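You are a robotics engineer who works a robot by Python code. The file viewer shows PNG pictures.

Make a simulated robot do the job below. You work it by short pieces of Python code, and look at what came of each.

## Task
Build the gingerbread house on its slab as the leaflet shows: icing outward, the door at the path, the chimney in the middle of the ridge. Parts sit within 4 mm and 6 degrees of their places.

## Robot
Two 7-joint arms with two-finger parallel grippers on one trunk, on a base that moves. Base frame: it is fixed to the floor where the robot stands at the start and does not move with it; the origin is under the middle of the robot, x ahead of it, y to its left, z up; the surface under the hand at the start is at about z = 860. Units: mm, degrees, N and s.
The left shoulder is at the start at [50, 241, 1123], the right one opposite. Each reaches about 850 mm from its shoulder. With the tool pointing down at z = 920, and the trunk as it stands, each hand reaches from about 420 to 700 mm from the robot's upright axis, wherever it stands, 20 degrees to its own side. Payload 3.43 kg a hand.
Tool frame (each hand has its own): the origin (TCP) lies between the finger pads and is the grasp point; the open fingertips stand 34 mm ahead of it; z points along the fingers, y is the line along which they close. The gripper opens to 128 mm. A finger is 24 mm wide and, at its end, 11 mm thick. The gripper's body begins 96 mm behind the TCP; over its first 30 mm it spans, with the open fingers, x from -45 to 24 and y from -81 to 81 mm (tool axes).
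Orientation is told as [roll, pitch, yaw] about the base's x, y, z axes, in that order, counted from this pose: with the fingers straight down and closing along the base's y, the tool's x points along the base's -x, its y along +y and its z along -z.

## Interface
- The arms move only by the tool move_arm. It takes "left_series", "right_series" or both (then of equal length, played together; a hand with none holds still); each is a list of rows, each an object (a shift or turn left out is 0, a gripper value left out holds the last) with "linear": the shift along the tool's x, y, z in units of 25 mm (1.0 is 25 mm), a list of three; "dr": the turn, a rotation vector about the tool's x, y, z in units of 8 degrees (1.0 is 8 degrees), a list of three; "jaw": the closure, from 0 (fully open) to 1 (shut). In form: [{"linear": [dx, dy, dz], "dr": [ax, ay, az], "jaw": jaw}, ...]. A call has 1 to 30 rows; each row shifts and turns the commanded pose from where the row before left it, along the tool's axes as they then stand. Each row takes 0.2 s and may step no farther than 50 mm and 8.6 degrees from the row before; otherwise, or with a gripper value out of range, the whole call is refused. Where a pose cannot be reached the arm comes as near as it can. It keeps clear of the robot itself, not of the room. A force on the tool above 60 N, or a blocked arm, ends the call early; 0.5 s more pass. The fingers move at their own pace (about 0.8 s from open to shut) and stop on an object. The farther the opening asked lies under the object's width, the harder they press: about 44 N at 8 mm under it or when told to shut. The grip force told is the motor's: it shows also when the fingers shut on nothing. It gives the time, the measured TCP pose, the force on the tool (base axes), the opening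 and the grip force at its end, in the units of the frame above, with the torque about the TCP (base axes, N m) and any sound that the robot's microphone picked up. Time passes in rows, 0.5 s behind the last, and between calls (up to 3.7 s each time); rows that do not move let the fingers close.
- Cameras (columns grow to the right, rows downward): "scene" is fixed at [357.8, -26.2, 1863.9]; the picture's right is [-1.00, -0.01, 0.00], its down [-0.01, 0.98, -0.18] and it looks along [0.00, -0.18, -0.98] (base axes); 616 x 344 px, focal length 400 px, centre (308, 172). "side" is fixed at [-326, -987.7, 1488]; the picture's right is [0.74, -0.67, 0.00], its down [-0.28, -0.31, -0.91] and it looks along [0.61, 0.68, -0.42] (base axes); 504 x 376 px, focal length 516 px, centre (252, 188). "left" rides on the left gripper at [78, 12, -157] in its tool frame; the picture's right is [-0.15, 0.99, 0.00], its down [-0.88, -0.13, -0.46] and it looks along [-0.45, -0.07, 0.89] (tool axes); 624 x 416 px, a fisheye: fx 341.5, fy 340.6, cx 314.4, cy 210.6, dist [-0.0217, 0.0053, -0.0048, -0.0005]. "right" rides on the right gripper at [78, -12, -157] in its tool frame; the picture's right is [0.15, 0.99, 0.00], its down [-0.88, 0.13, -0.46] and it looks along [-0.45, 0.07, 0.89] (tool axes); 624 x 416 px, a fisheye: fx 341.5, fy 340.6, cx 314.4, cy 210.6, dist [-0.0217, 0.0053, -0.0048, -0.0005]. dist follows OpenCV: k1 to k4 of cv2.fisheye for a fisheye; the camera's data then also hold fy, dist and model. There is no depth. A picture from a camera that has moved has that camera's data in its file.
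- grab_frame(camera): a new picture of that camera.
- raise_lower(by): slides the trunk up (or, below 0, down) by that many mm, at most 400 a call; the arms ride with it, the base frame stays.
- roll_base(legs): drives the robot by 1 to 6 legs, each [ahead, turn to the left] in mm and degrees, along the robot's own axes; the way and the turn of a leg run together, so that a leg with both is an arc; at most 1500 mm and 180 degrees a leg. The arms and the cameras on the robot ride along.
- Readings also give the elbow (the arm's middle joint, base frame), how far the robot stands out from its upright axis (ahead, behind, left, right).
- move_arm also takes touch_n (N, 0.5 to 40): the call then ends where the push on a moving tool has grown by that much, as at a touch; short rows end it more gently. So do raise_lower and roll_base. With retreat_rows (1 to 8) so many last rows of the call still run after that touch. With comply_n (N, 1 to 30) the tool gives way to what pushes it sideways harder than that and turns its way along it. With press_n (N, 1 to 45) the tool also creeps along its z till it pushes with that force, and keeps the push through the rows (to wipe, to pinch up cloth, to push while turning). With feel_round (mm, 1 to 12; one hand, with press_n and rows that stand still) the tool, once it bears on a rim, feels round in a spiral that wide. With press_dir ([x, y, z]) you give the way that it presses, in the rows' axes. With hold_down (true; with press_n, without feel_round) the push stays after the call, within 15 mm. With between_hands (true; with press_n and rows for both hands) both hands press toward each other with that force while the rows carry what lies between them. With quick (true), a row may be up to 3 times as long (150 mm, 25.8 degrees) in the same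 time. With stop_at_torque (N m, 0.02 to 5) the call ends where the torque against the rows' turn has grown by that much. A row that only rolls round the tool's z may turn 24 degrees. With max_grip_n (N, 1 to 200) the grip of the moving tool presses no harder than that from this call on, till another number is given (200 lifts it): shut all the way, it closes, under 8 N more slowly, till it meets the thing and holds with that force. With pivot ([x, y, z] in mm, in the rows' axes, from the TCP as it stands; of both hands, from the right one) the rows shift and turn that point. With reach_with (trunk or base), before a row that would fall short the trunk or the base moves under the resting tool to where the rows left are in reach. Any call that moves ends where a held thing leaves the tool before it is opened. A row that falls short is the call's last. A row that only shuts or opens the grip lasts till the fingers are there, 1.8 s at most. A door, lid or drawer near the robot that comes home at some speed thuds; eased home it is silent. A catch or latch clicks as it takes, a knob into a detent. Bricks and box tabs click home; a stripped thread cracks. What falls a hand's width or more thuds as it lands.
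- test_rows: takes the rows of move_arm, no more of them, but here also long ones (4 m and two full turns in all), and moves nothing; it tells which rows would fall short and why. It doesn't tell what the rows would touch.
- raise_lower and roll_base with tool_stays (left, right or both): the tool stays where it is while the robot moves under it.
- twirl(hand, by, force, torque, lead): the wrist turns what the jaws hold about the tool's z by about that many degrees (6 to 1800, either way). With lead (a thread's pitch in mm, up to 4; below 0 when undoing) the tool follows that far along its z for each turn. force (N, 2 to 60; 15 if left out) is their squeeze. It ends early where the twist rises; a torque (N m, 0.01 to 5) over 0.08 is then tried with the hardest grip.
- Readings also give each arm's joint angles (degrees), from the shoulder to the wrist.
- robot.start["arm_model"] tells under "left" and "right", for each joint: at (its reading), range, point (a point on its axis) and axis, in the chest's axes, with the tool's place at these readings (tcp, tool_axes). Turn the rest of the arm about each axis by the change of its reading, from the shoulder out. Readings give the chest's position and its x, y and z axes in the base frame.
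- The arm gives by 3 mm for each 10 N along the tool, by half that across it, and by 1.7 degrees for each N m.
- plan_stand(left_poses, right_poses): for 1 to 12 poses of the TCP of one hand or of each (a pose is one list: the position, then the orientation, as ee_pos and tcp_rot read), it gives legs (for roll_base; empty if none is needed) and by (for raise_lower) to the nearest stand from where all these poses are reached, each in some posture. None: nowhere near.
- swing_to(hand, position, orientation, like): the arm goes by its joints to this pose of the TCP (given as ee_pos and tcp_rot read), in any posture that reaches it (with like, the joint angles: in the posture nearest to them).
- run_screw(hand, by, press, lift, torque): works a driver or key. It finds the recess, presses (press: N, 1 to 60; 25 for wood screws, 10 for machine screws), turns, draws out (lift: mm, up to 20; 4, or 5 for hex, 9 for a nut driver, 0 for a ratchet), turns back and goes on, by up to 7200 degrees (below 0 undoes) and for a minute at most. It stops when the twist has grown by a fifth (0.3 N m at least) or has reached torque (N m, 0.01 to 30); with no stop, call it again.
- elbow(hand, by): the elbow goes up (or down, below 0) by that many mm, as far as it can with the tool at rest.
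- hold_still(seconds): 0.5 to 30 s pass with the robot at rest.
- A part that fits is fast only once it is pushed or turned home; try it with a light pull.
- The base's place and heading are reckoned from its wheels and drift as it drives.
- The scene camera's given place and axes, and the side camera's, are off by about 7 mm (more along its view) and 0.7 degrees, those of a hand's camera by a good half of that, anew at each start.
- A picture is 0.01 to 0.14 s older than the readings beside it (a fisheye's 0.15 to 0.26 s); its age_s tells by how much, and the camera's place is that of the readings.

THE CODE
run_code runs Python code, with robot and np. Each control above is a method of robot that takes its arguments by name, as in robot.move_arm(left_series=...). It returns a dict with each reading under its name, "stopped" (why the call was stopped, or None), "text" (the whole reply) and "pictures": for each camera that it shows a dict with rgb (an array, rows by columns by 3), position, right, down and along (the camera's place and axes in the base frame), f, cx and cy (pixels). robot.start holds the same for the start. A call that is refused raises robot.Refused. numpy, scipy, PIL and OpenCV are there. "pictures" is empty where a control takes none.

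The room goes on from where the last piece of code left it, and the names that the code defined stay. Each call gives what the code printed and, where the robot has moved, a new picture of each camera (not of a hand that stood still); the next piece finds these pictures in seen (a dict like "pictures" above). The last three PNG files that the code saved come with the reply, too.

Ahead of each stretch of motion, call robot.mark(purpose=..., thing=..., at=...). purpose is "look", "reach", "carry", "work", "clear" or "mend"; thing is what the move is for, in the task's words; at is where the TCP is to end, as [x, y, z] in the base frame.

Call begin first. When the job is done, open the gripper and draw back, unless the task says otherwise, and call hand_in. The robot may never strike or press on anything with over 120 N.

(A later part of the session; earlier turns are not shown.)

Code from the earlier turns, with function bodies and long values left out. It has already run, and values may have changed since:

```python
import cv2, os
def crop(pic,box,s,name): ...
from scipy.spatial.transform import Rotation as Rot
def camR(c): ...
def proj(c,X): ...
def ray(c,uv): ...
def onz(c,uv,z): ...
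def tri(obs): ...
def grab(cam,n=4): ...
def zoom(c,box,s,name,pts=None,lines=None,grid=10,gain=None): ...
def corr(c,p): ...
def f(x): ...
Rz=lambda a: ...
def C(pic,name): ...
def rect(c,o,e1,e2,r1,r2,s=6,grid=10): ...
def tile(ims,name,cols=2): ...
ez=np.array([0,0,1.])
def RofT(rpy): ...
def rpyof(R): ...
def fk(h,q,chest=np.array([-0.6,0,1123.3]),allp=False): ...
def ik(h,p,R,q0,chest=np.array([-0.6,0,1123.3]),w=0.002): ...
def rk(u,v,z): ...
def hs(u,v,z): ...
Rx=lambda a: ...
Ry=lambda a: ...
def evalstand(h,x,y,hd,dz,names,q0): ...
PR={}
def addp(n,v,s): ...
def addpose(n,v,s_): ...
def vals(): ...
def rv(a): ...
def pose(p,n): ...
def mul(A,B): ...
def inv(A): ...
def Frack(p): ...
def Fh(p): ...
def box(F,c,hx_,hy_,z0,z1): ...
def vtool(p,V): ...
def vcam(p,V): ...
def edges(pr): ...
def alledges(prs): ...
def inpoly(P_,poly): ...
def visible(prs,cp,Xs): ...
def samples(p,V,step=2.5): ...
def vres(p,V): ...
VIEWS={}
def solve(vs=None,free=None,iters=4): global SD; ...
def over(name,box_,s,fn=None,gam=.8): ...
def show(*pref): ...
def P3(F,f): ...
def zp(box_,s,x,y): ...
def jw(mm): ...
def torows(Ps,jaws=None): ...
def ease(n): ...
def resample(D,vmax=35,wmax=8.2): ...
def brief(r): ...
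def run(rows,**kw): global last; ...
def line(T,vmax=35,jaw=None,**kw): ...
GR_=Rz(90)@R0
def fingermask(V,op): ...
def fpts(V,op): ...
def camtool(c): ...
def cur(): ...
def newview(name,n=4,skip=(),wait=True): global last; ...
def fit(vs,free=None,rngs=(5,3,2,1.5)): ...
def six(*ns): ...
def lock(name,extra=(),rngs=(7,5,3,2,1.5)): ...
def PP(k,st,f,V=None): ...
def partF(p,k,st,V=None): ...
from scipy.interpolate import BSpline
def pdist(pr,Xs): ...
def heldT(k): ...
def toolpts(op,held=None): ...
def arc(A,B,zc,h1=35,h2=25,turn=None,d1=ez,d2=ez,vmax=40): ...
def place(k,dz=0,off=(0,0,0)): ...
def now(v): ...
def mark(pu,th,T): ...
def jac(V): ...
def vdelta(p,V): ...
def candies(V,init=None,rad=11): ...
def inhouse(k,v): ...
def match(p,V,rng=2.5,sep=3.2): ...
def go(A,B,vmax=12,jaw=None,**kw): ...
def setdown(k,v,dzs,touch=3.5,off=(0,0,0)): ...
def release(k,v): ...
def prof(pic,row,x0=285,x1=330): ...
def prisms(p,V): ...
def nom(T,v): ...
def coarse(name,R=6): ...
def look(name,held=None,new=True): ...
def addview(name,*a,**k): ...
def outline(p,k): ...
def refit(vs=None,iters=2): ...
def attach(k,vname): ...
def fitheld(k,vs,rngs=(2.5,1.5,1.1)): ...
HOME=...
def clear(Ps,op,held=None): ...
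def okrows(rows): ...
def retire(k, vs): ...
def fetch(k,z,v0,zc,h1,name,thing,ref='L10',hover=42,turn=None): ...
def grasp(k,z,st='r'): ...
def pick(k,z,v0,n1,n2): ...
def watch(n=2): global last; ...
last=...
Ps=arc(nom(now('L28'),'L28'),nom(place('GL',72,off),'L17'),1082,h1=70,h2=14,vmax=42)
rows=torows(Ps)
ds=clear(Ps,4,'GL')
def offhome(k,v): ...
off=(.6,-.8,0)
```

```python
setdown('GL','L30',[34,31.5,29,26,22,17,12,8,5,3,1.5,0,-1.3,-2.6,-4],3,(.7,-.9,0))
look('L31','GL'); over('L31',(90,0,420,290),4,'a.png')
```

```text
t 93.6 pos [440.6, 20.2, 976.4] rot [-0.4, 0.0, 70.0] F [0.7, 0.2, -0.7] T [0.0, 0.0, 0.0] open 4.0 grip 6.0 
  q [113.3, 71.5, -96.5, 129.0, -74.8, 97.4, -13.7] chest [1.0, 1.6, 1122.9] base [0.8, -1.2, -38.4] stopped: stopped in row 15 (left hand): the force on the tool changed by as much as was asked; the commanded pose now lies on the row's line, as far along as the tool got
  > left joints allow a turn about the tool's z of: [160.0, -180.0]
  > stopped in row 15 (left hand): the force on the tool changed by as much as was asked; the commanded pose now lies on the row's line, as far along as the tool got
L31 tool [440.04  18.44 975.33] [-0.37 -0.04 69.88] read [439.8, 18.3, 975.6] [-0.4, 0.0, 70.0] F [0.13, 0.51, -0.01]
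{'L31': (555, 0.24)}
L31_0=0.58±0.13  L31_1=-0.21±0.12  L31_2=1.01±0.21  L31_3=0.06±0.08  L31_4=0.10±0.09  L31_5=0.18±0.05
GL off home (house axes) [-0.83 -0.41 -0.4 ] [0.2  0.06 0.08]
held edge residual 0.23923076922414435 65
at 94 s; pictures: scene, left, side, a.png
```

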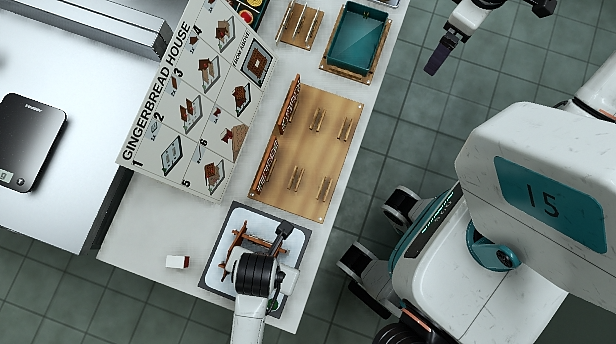

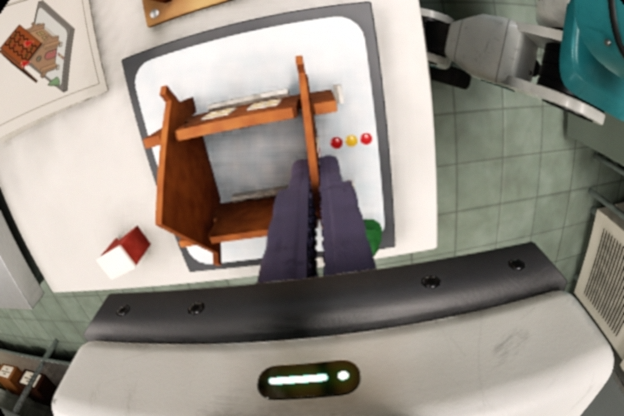

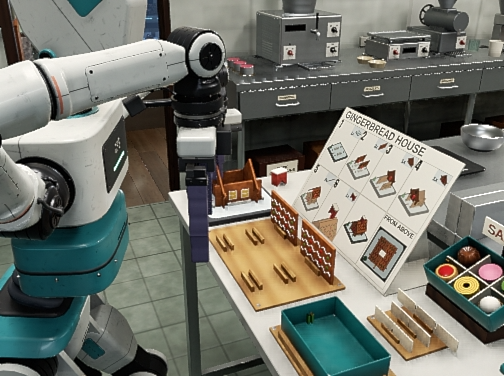

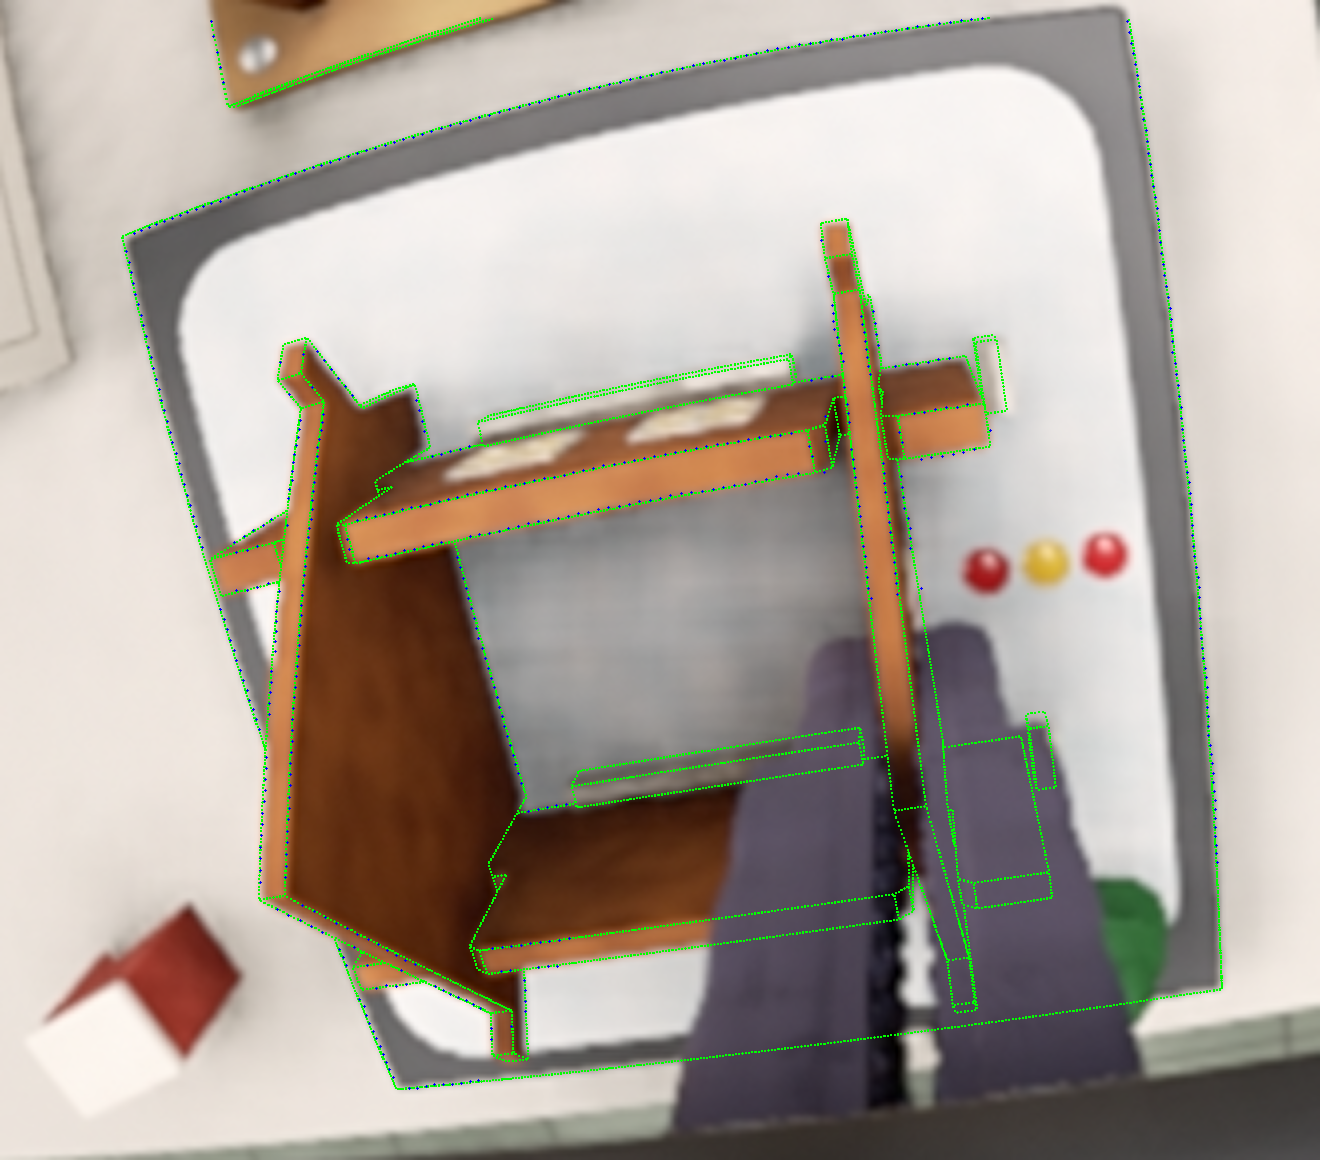

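```python
mark('clear','door gable',place('GL',50))
run([dict(jaw=jw(26))]); release('GL','L31')
PR['GLh_2']=[-.4,0.,.5]; PR['GLh_3']=[0.,0.,.1]
V=look('L32')
for rng in (2,1.3): match(vals(),V,rng,2.4); solve(['L32'],six('GLh'),2)
inhouse('GL','L32'); over('L32',(90,0,420,290),3.5,'b.png')
r2=np.sqrt(.5)
HOME['RL']=lambda p:(np.array([0,-p['gE']-3.4*r2,p['sn']+p['gEz']+3.4*r2]),Rx(-45)@Rz(90))
HOME['RR']=lambda p:(np.array([0,p['gE']+3.4*r2,p['sn']+p['gEz']+3.4*r2]),Rx(45)@Rz(-90))
Ps=arc(nom(now('L32'),'L32'),nom(grasp('RL',90+42),'L27'),1048,h1=60,h2=12); ds=clear(Ps,26); rows=torows(Ps); rows[-3]['jaw']=jw(16)
if okrows(rows) and ds.min()>7:
    mark('reach','roof panel',grasp('RL',90)); run(rows); look('L33'); over('L33',(0,0,624,300),2.5,'a.png')
```

```text
t 94.8 pos [439.7, 18.6, 975.6] rot [-0.6, 0.6, 70.0] F [0.0, -0.1, 0.8] T [-0.04, -0.01, 0.03] open 26.2 grip 0.1 
  q [113.2, 71.8, -96.4, 129.1, -74.9, 97.0, -13.9] chest [1.0, 1.6, 1122.9] base [0.8, -1.2, -38.4] stopped: None
  > left_mean force: [0.14, -0.06, -0.05]
  > right_mean force: [0.09, -0.02, 0.08]
  > left joints allow a turn about the tool's z of: [160.0, -180.0]
L32 tool [440.22  18.38 976.02] [-0.52  0.37 69.92] read [439.7, 18.6, 975.6] [-0.6, 0.6, 70.0] F [-0.07, 0.32, 0.34]
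{'L32': (602, 0.24)}
L32_0=-0.14±0.10  L32_1=-0.28±0.12  L32_2=0.30±0.19  L32_3=-0.25±0.08  L32_4=-0.18±0.08  L32_5=-0.06±0.06
GL off home (house axes) [-0.21 -1.05 -0.01] [ 0.   -0.14 -0.41]
GL:9 GL:9 GL:9 GL:23 GL:40 GL:65 RL:64 RL:56 RL:53 RL:44 RL:25 RL:15
11 every row is in reach
t 98.1 pos [466.1, -214.2, 999.7] rot [0.4, -0.4, 71.9] F [0.0, -1.2, 0.1] T [-0.01, -0.01, 0.0] open 16.3 grip 0.1 
  q [107.7, 26.4, -95.4, 84.1, -74.2, 94.6, -12.2] chest [1.0, 1.6, 1122.8] base [0.8, -1.2, -38.4] stopped: None
  > left joints allow a turn about the tool's z of: [160.0, -190.0]
L33 tool [ 466.1 -214.7 1000.3] [ 0.34 -0.27 71.97] read [466.0, -214.5, 1000.0] [0.4, -0.3, 72.0] F [0.31, -0.27, 0.36]
{'L33': (290, 0.13)}
L33_0=0.29±0.20  L33_1=0.08±0.26  L33_2=-1.53±0.52  L33_3=0.08±0.14  L33_4=0.18±0.11  L33_5=-0.02±0.06
at 99 s; pictures: scene, left, side, b.png, a.png
```

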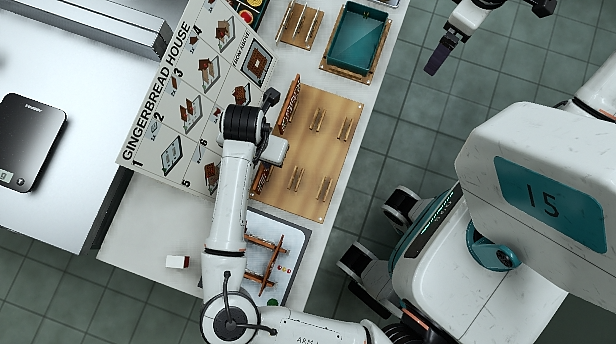

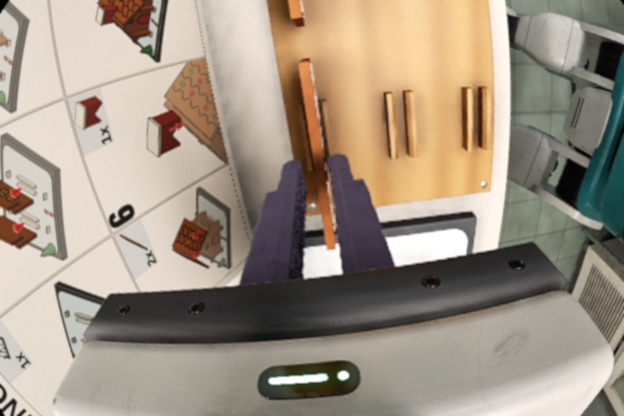

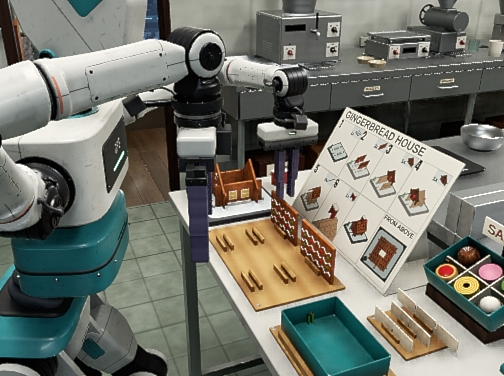

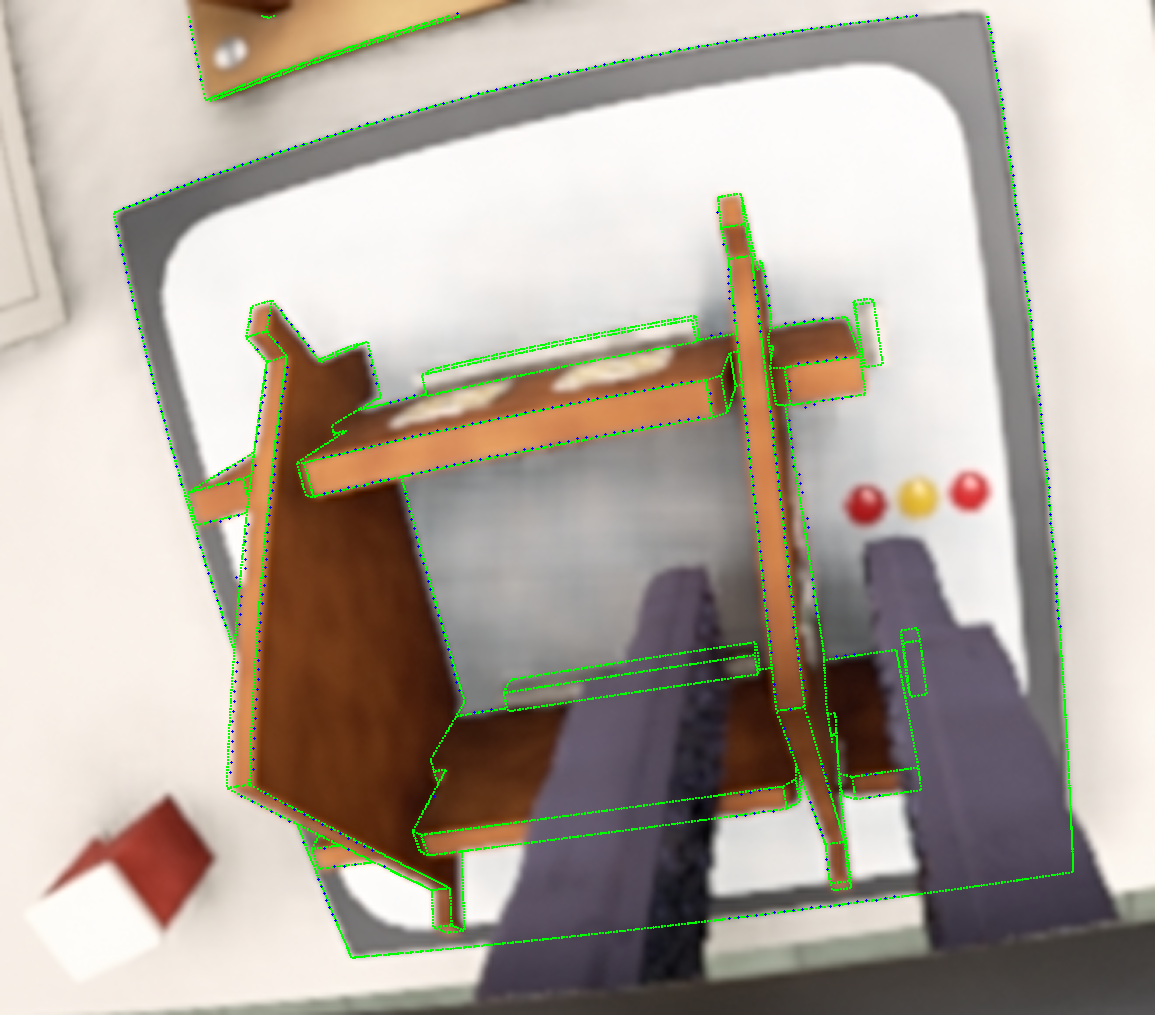

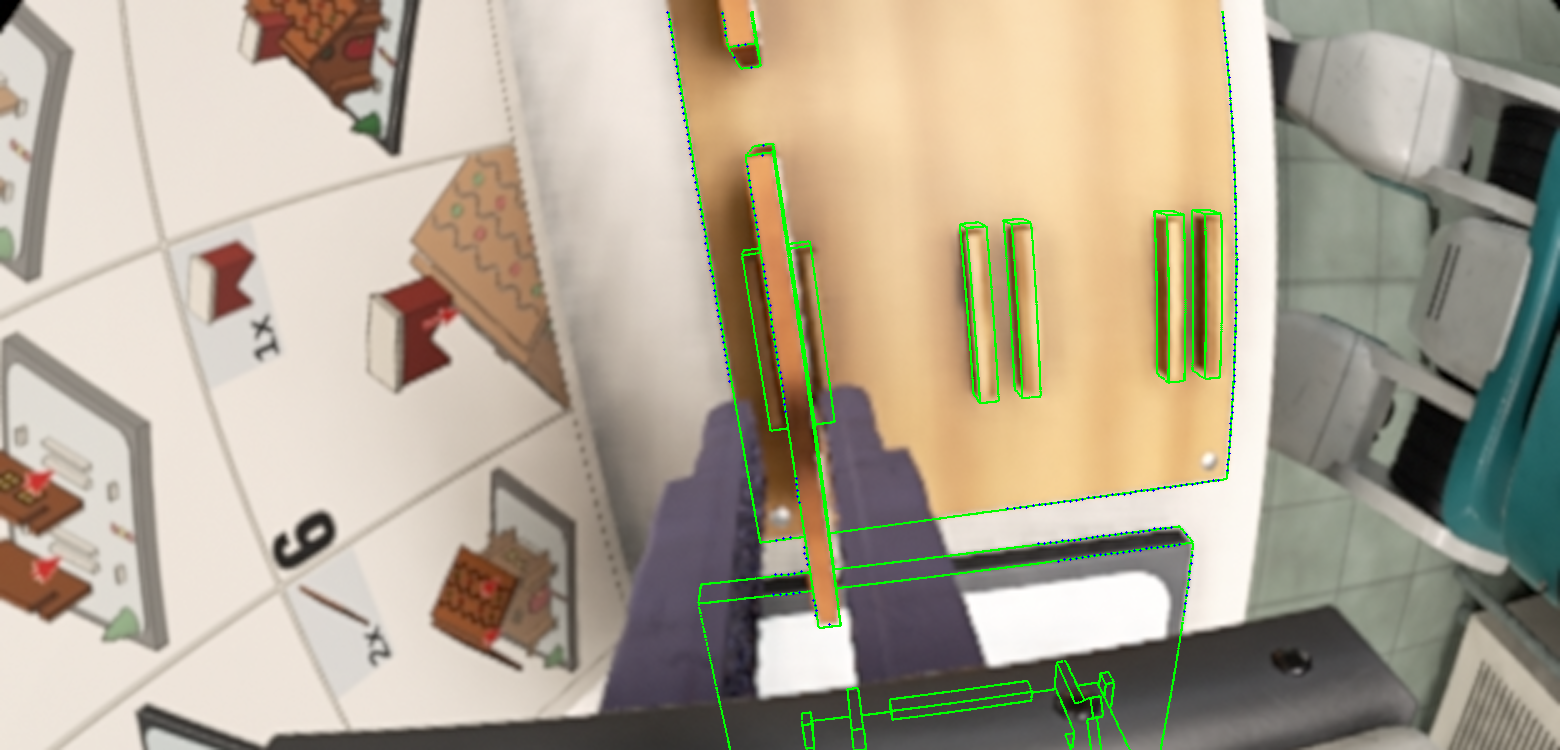

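```python
def astride(k,z,v0,n1):
    A=now(v0); B=grasp(k,z); h=A[0][2]-B[0][2]; print('side error',(A[0]-B[0])@B[1])
    run(torows([A]+[(B[0]+ez*h*f_,B[1]) for f_ in (.85,.55,.2,0)])); look(n1)
    G=mul((np.zeros(3),GR_),mul(inv(now(n1)),partF(vals(),k,'r'))); print(G[0],Rot.from_matrix(G[1]).as_rotvec(degrees=True)); return G
G=astride('RL',90,'L33','L34')
if abs(G[0][0])<1.6:
    run([dict(jaw=jw(6.08))]); watch(2)
over('L34',(150,20,450,280),4,'a.png')
```

```text
side error [ -1.87  -2.83 -39.38]
t 99.7 pos [462.4, -215.1, 960.3] rot [-0.3, -0.1, 71.6] F [0.0, -0.9, 0.5] T [0.01, -0.01, -0.03] open 16.3 grip 0.1 
  q [105.4, 27.2, -98.5, 87.7, -76.6, 89.2, -10.9] chest [1.0, 1.6, 1122.4] base [0.8, -1.2, -38.4] stopped: None
  > left joints allow a turn about the tool's z of: [160.0, -200.0]
L34 tool [ 463.47 -216.2   959.28] [-0.27 -0.02 71.47] read [462.3, -215.1, 960.2] [-0.3, 0.0, 71.6] F [0.03, -0.16, -0.17]
{'L34': (322, 0.13)}
L34_0=-0.73±0.12  L34_1=0.60±0.14  L34_2=-1.11±0.42  L34_3=0.25±0.12  L34_4=0.27±0.09  L34_5=-0.06±0.06
[  0.55  -0.01 -88.79] [-0.17 -0.06  0.17]
t 101.6 pos [462.8, -215.7, 959.6] rot [-0.3, 0.0, 71.6] F [-0.8, 0.1, -0.3] T [-0.02, 0.0, 0.01] open 6.4 grip 0.1 
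  q [105.3, 27.1, -98.5, 87.5, -76.6, 89.2, -10.9] chest [1.0, 1.6, 1122.4] base [0.8, -1.2, -38.4] stopped: None
  > left_mean force: [0.14, -0.15, 0.24]
  > right_mean force: [0.01, 0.15, 0.08]
  > left joints allow a turn about the tool's z of: [160.0, -200.0]
101.6 6.4 0.1
102.1 6.4 0.0
102.6 6.4 0.1
at 103 s; pictures: scene, left, side, w.png, a.png
```

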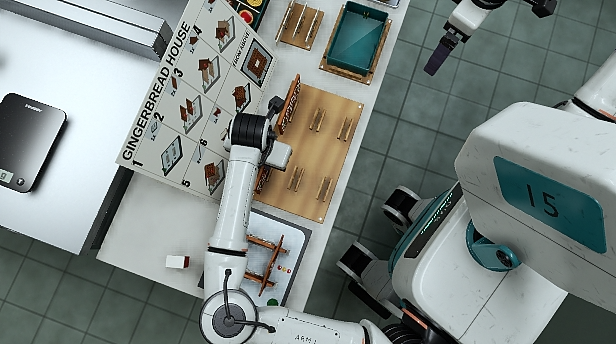

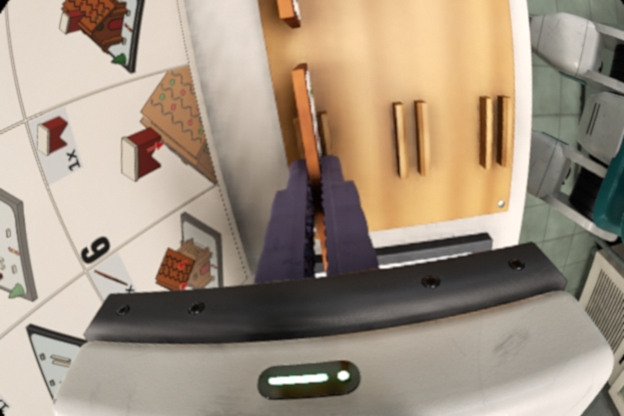

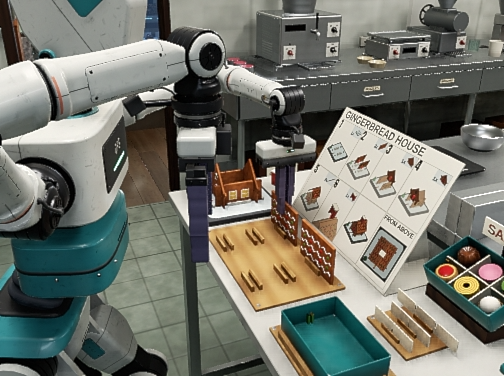

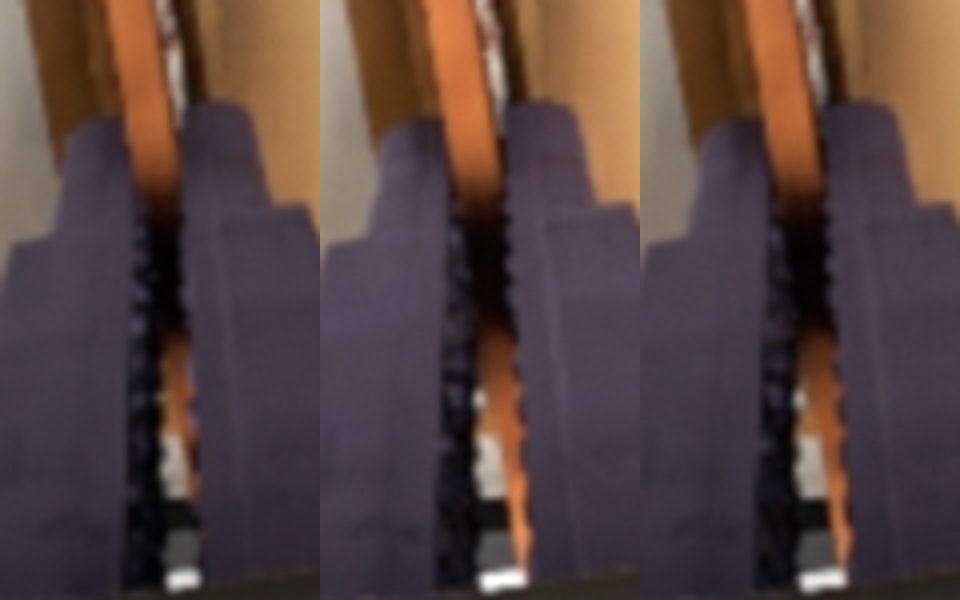

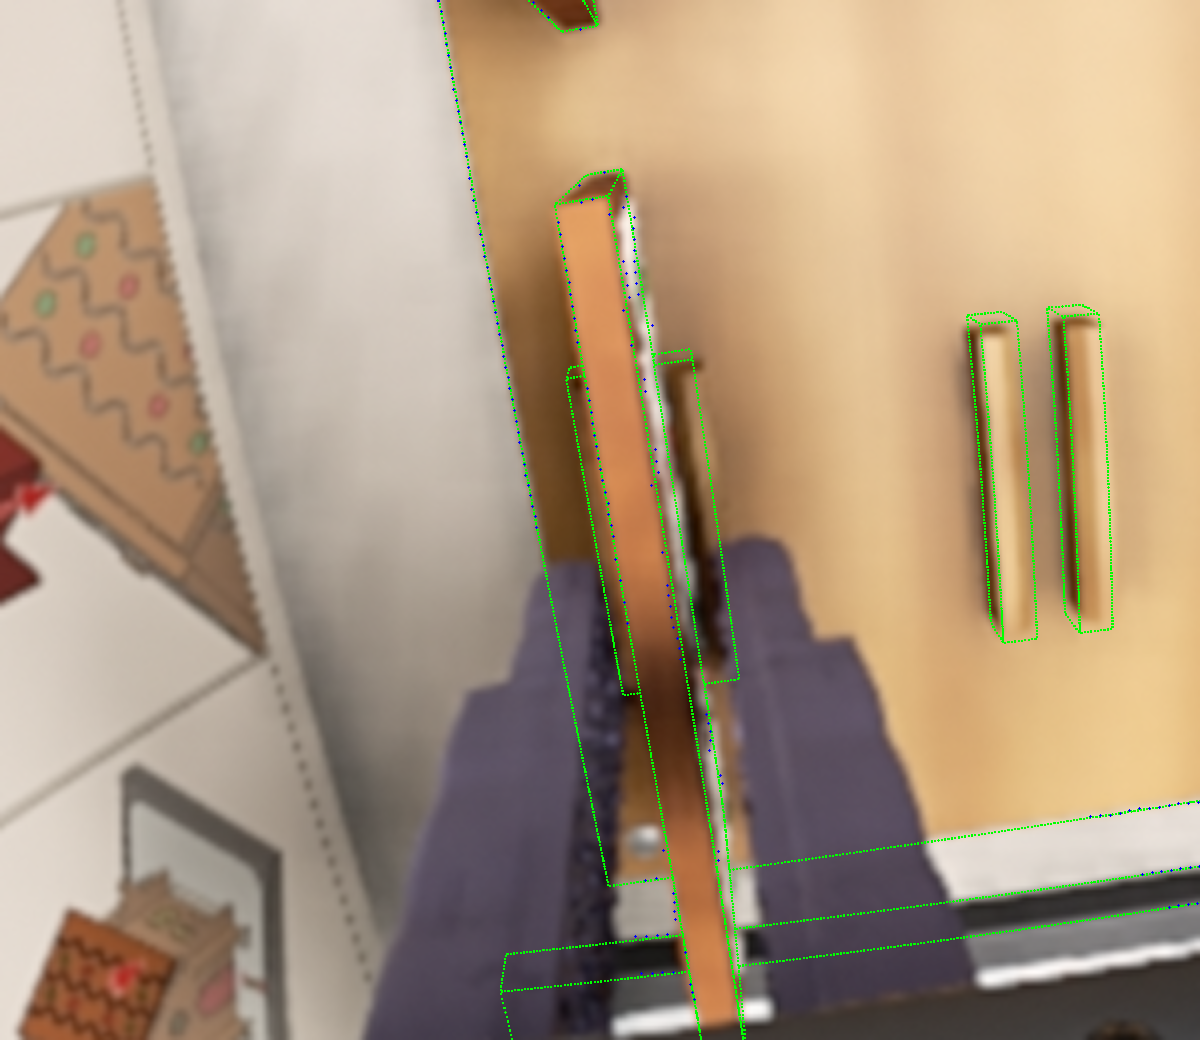

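```python
c=grab('left',4)
for row in (85,110,135):
    for pic in (VIEWS['L34']['pic'],c):
        a=prof(pic,row,290,320); print(np.round(a[:,0]-a[:,2]).astype(int))
tile([crop(pic,(280,55,340,200),6,'t.png') for pic in (VIEWS['L34']['pic'],c)],'a.png',2); os.remove('t.png')
print(last['text'])
```

```text
[108 123 135 140 141 142 141 140 140 140 140 140 136 122  97  66  41  28  27  34  47  60  70  74  77  77  78  78  79  80]
[ 80  84  94 109 125 135 139 139 138 138 138 137 137 134 124 101  69  42  28  28  36  51  64  72  75  75  75  75  75  75]
[ 64  63  65  72  88 107 122 130 134 135 135 135 135 135 136 136 133 122 100  72  47  33  28  32  39  47  54  59  62  63]
[ 62  59  57  55  54  58  68  86 106 121 128 130 130 130 130 131 131 129 120  99  71  47  35  33  37  44  51  55  57  57]
[ 59  58  56  56  58  61  68  77  90 108 123 132 136 136 136 135 135 135 134 133 128 114  90  62  44  40  42  41  37  36]
[ 61  60  58  57  57  59  63  66  70  73  80  94 111 125 132 134 134 133 132 131 129 125 115  96  71  51  44  42  40  35]
time: 102.6
left_ee_pos: [462.8, -215.7, 959.6]
left_tcp_rot: [-0.3, 0.0, 71.6]
left_wrist_force: [0.4, -0.1, -0.2]
left_mean force: [-0.19, -0.21, -0.11]
left_wrist_torque: [-0.04, 0.03, 0.0]
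left_opening: 6.4
left_gripper_force: 0.1
left_joint angles: [105.3, 27.0, -98.5, 87.5, -76.6, 89.2, -10.9]
left_elbow: [482.6, 87.2, 1197.9]
right_ee_pos: [77.2, -433.4, 1133.7]
right_tcp_rot: [0.0, -0.1, -38.3]
right_wrist_force: [0.1, -0.4, 0.2]
right_mean force: [0.06, -0.03, 0.4]
right_wrist_torque: [-0.02, 0.03, 0.02]
right_opening: 128.0
right_gripper_force: 0.1
right_joint angles: [-6.7, 130.2, 35.8, 111.5, -43.4, 95.2, -140.6]
right_elbow: [-219.5, -422.4, 1328.9]
trunk travel left (down, up): [-294.0, 107.0]
robot x, y, heading: [0.8, -1.2, -38.4]
stands out: [565.0, 280.0, 430.0, 545.0]
chest position: [1.0, 1.6, 1122.4]
chest axes: [[0.7855, -0.6188, 0.0], [0.6188, 0.7855, 0.0], [0.0, 0.0, 1.0]]
at 103 s; pictures: a.png
```

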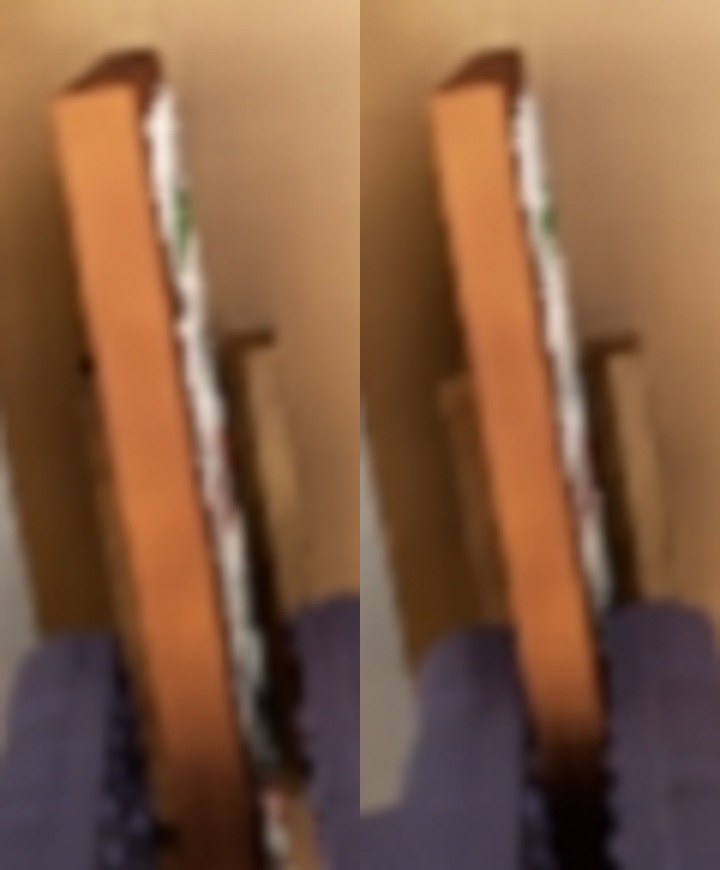

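```python
mark('mend','roof panel',now('L34'))
def width(pic,row=110):
    a=prof(pic,row,288,322); a=a[:,0]-a[:,2]; x=np.arange(len(a)); xs=np.arange(0,len(a)-1,.05); b=np.interp(xs,x,a); return round(float(np.sum(b>.72*b.max())*.05),2)
def watch(n=4):
    global last
    ims=[]
    for i in range(n+1):
        if i: last=robot.move_arm(left_series=[dict(linear=[0,0,0])])
        c=grab('left',1); print(last['time'],last['left_opening'],last['left_gripper_force'],'px',width(c))
        ims.append(crop(c,(275,130,355,280),4,'w.png'))
    tile(ims,'w.png',len(ims))
print(width(VIEWS['L34']['pic']),width(c))
run([dict(jaw=jw(9.6))]); watch(1)
run([dict(jaw=jw(5.25))]); watch(4)
```

```text
13.55 11.75
t 103.2 pos [462.8, -215.6, 959.6] rot [-0.3, 0.0, 71.6] F [-0.2, -0.5, 1.5] T [-0.01, 0.04, -0.02] open 8.8 grip 0.1 
  q [105.3, 27.0, -98.5, 87.5, -76.6, 89.2, -10.9] chest [1.0, 1.6, 1122.4] base [0.8, -1.2, -38.4] stopped: None
  > left_mean force: [0.09, -0.2, 0.03]
  > right_mean force: [-0.08, 0.02, 0.18]
  > left joints allow a turn about the tool's z of: [160.0, -200.0]
103.2 8.8 0.1 px 12.3
103.5 8.8 0.0 px 12.05
t 104.8 pos [462.8, -215.6, 959.6] rot [-0.3, 0.0, 71.6] F [0.4, 0.3, 1.2] T [0.0, 0.02, 0.03] open 4.7 grip 37.4 
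  q [105.3, 27.1, -98.5, 87.5, -76.6, 89.2, -10.9] chest [1.0, 1.6, 1122.4] base [0.8, -1.2, -38.4] stopped: None
  > left_mean force: [-0.21, -0.13, 0.05]
  > right_mean force: [-0.02, -0.19, -0.48]
  > left joints allow a turn about the tool's z of: [160.0, -200.0]
104.8 4.7 37.4 px 10.8
105.1 5.5 0.0 px 10.9
105.9 4.0 37.6 px 10.3
106.4 5.5 1.9 px 10.65
106.7 5.5 2.7 px 10.75
at 107 s; pictures: scene, side, w.png
```

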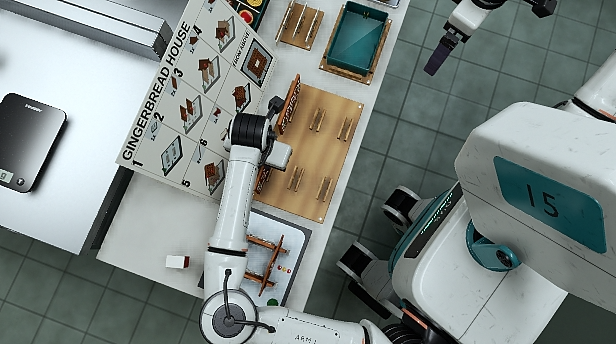

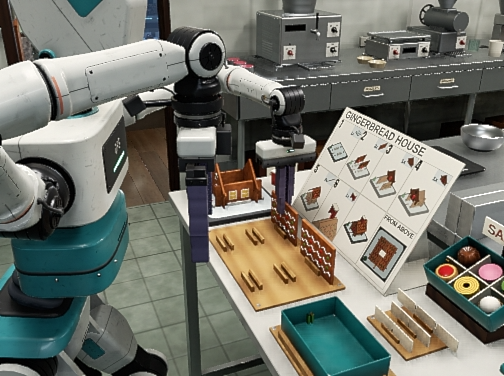

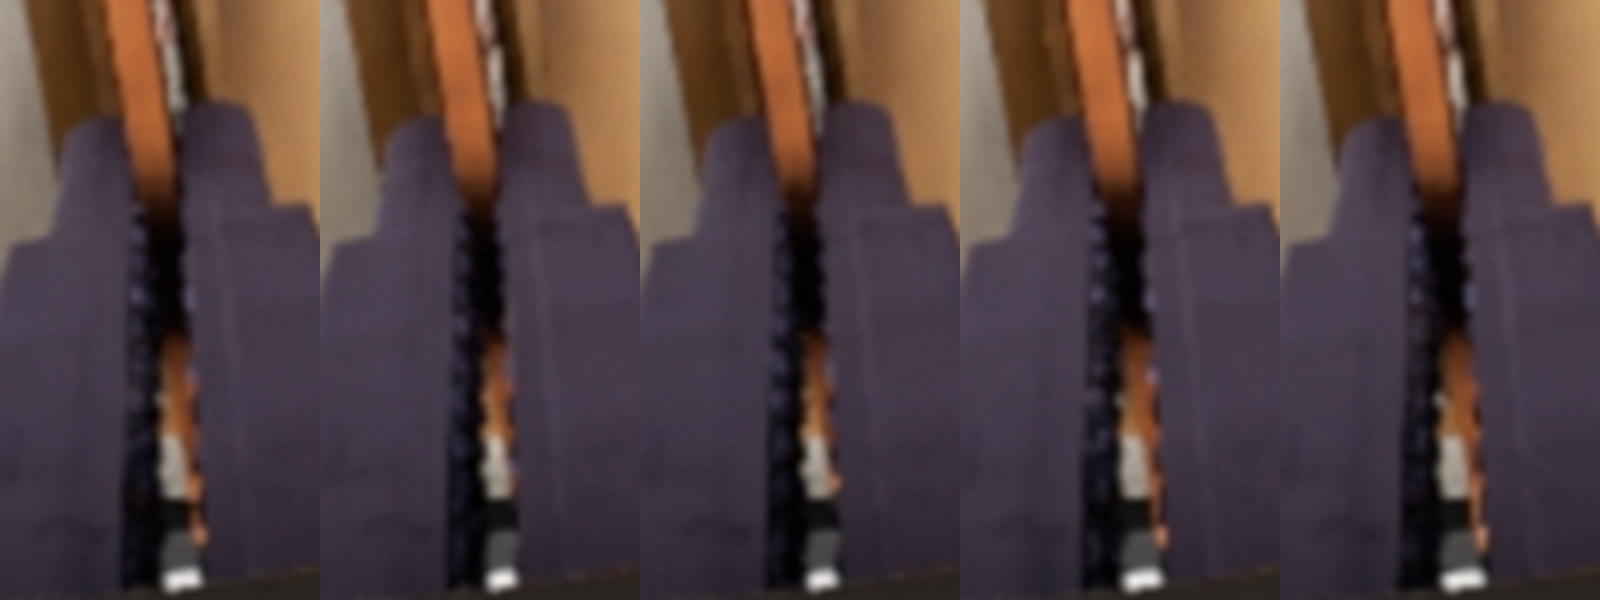

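```python
attach('RL','L34'); PR['thRL']=[5.4,5.4,.4]
look('L35'); print(last['left_opening'],last['left_gripper_force']); fitheld('RL',['L35'])
offR=(.3,-1.2,-.3)
mark('carry','roof panel',place('RL',0,offR))
A=now('L35'); run(torows([A,(A[0]+ez*3,A[1]),(A[0]+ez*8,A[1])]))
look('L36'); print(last['left_opening'],last['left_gripper_force'])
last=robot.hold_still(seconds=1.0); c=grab('left',4); brief(last)
tile([crop(pic,(280,55,340,200),6,'t.png') for pic in (VIEWS['L35']['pic'],VIEWS['L36']['pic'],c)],'a.png',3); os.remove('t.png')
```

```text
L35 tool [ 463.   -216.52  959.63] [-0.24  0.02 71.52] read [462.7, -215.6, 959.7] [-0.3, 0.0, 71.6] F [0.51, 0.25, -0.23]
{'L35': (281, 0.12)}
L35_0=-0.10±0.20  L35_1=0.31±0.20  L35_2=-1.17±0.51  L35_3=0.17±0.15  L35_4=0.30±0.12  L35_5=-0.10±0.08
5.5 2.3
thRL=4.94±0.17  RLt_0=0.07±0.38  RLt_1=0.11±0.28  RLt_2=-88.80±0.30  RLt_3=-0.21±0.20  RLt_4=-0.14±0.17  RLt_5=-0.04±0.35
t 108.0 pos [462.5, -214.6, 968.1] rot [-0.3, 0.0, 71.6] F [0.7, -0.9, -0.4] T [-0.01, 0.0, -0.04] open 5.5 grip 2.4 
  q [106.0, 27.0, -98.0, 87.1, -76.1, 90.1, -11.1] chest [1.0, 1.6, 1122.4] base [0.8, -1.2, -38.4] stopped: None
  > left joints allow a turn about the tool's z of: [160.0, -200.0]
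L36 tool [ 462.75 -217.28  968.63] [-0.27  0.1  71.48] read [462.4, -214.6, 968.0] [-0.3, 0.0, 71.6] F [0.03, 0.3, -0.7]
{'L36': (294, 0.12)}
L36_0=0.28±0.20  L36_1=1.20±0.22  L36_2=-2.15±0.53  L36_3=0.18±0.15  L36_4=0.29±0.12  L36_5=-0.10±0.07
5.5 2.2
t 109.5 pos [462.4, -214.6, 967.9] rot [-0.3, 0.0, 71.6] F [-0.1, -0.3, -1.6] T [0.02, 0.01, 0.02] open 5.5 grip 1.9 
  q [106.0, 27.0, -98.0, 87.1, -76.1, 90.1, -11.1] chest [1.1, 1.6, 1122.4] base [0.8, -1.2, -38.4] stopped: None
  > left_mean force: [0.08, -0.21, -0.51]
  > right_mean force: [0.02, -0.04, -0.06]
at 110 s; pictures: scene, left, side, a.png
```

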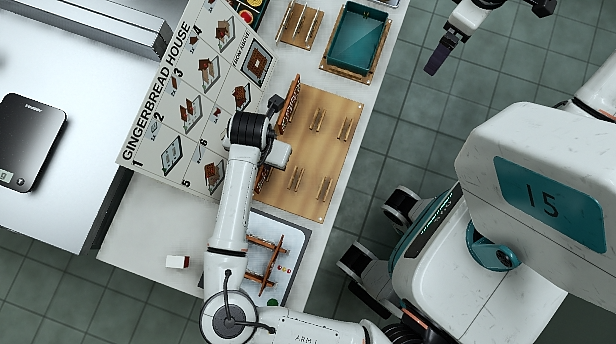

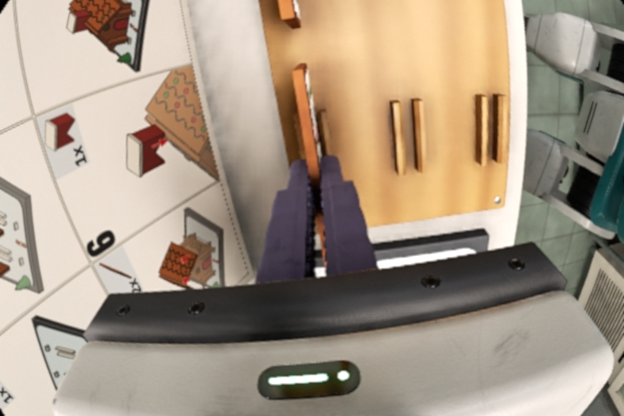

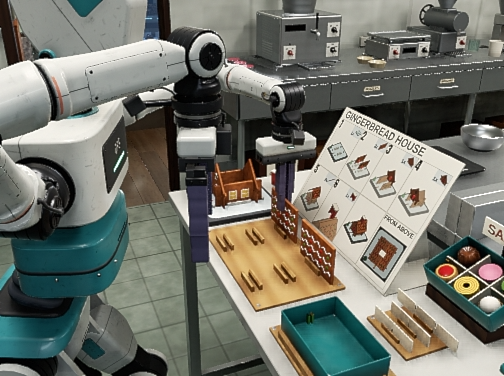

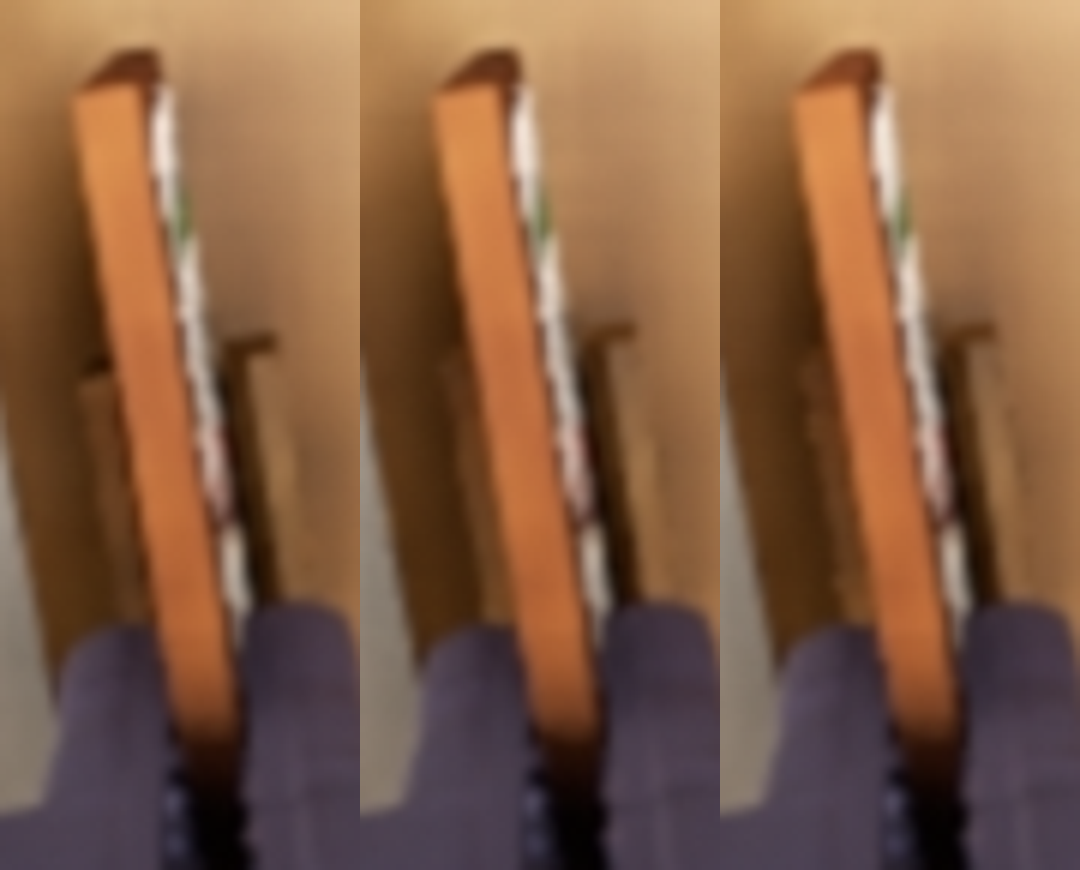

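```python
HOME['RL']=lambda p:(np.array([0,-p['gE']-p['thRL']/2*r2,p['sn']+p['gEz']+p['thRL']/2*r2]),Rx(-45)@Rz(90))
HOME['RR']=lambda p:(np.array([0,p['gE']+p['thRR']/2*r2,p['sn']+p['gEz']+p['thRR']/2*r2]),Rx(45)@Rz(-90))
def arc(A,B,zc,h1=35,h2=25,turn=0,d1=ez,d2=ez,vmax=40,wmax=8.2):
    cp=np.array([A[0],A[0]+d1*h1*.5,A[0]+d1*h1,[*(A[0]+d1*h1)[:2],zc],[*(B[0]+d2*h2)[:2],zc],B[0]+d2*h2,B[0]+d2*h2*.5,B[0]])
    cp=np.c_[cp,[0,0,0,0,1,1,1,1]]
    sp=BSpline(np.r_[0,0,0,np.linspace(0,1,6),1,1,1],cp,3)(np.linspace(0,1,300))
    Rres=Rot.from_matrix((Rz(turn)@A[1]).T@B[1]).as_rotvec()
    return resample([(q[:3],Rz(turn*q[3])@A[1]@Rot.from_rotvec(Rres*q[3]).as_matrix()) for q in sp],vmax,wmax)
Ps=arc(nom(now('L36'),'L36'),nom(place('RL',22,offR),'L17'),1075,h1=75,h2=30,turn=90,vmax=30,wmax=7); rows=torows(Ps); ds=clear(Ps,5.5,'RL')
okrows(rows+torows([Ps[-1],(Ps[-1][0]-ez*24,Ps[-1][1])]))
# the second panel's pose, for reach only
addpose('RRt',[0,0,-97,0,0,0],[1]*6)
T2=place('RR'); print(robot.test_rows(left_series=torows([now('L36'),(now('L36')[0]+ez*80,Rz(-90)@now('L36')[1]),T2]))['text'])
```

```text
xRL-1:0 xRL-1:6 RR:24 RR:24 RR:28 RR:45 RR:59 RR:73 WL:73 GL:67 GL:62 GL:61 GL:60 GL:59 GL:60 GL:60 GL:59 GL:57 GL:51 GL:35 GL:21 GL:14
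22 every row is in reach
every row is in reach
at 110 s; pictures: scene, side
```

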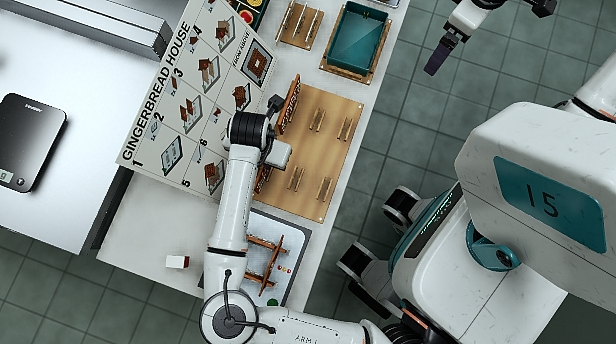

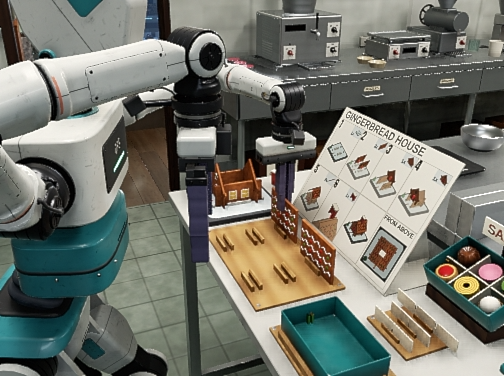

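```python
Ps=arc(nom(now('L36'),'L36'),nom(place('RL',20,offR),'L17'),1060,h1=65,h2=28,turn=90,vmax=30,wmax=7); rows=torows(Ps); ds=clear(Ps,5.5,'RL')
if ds[2:].min()>10:
    run(rows); look('L37','RL'); over('L37',(0,0,624,300),2.5,'a.png'); over('L37',(220,20,400,290),5,'b.png')
```

```text
xRL-1:0 xRL-1:6 RR:24 RR:24 RR:33 RR:48 RR:62 GR:68 GL:59 GL:51 GL:47 GL:47 GL:48 GL:50 GL:50 GL:50 GL:49 GL:45 GL:34 GL:20 GL:13
t 114.0 pos [481.0, 2.7, 1007.7] rot [45.0, 0.4, 160.5] F [1.2, 0.0, -0.6] T [0.02, -0.02, 0.01] open 5.5 grip 2.5 
  q [106.0, 95.6, -95.0, 117.5, -52.0, 70.6, 38.0] chest [1.1, 1.4, 1123.2] base [0.8, -1.2, -38.4] stopped: None
  > left joints allow a turn about the tool's z of: [210.0, -130.0]
L37 tool [ 483.42    3.91 1007.24] [ 44.98   0.43 160.39] read [480.8, 2.7, 1008.0] [45.0, 0.4, 160.4] F [0.3, 0.51, -0.89]
{'L37': (475, 0.13)}
L37_0=-0.44±0.14  L37_1=-1.11±0.11  L37_2=1.13±0.20  L37_3=0.03±0.06  L37_4=0.11±0.07  L37_5=0.17±0.03
RL off home (house axes) [-1.1  -0.74 20.13] [ 0.05 -0.26  0.02]
held edge residual 0.48088235293678744 34
at 114 s; pictures: scene, left, side, a.png, b.png
```

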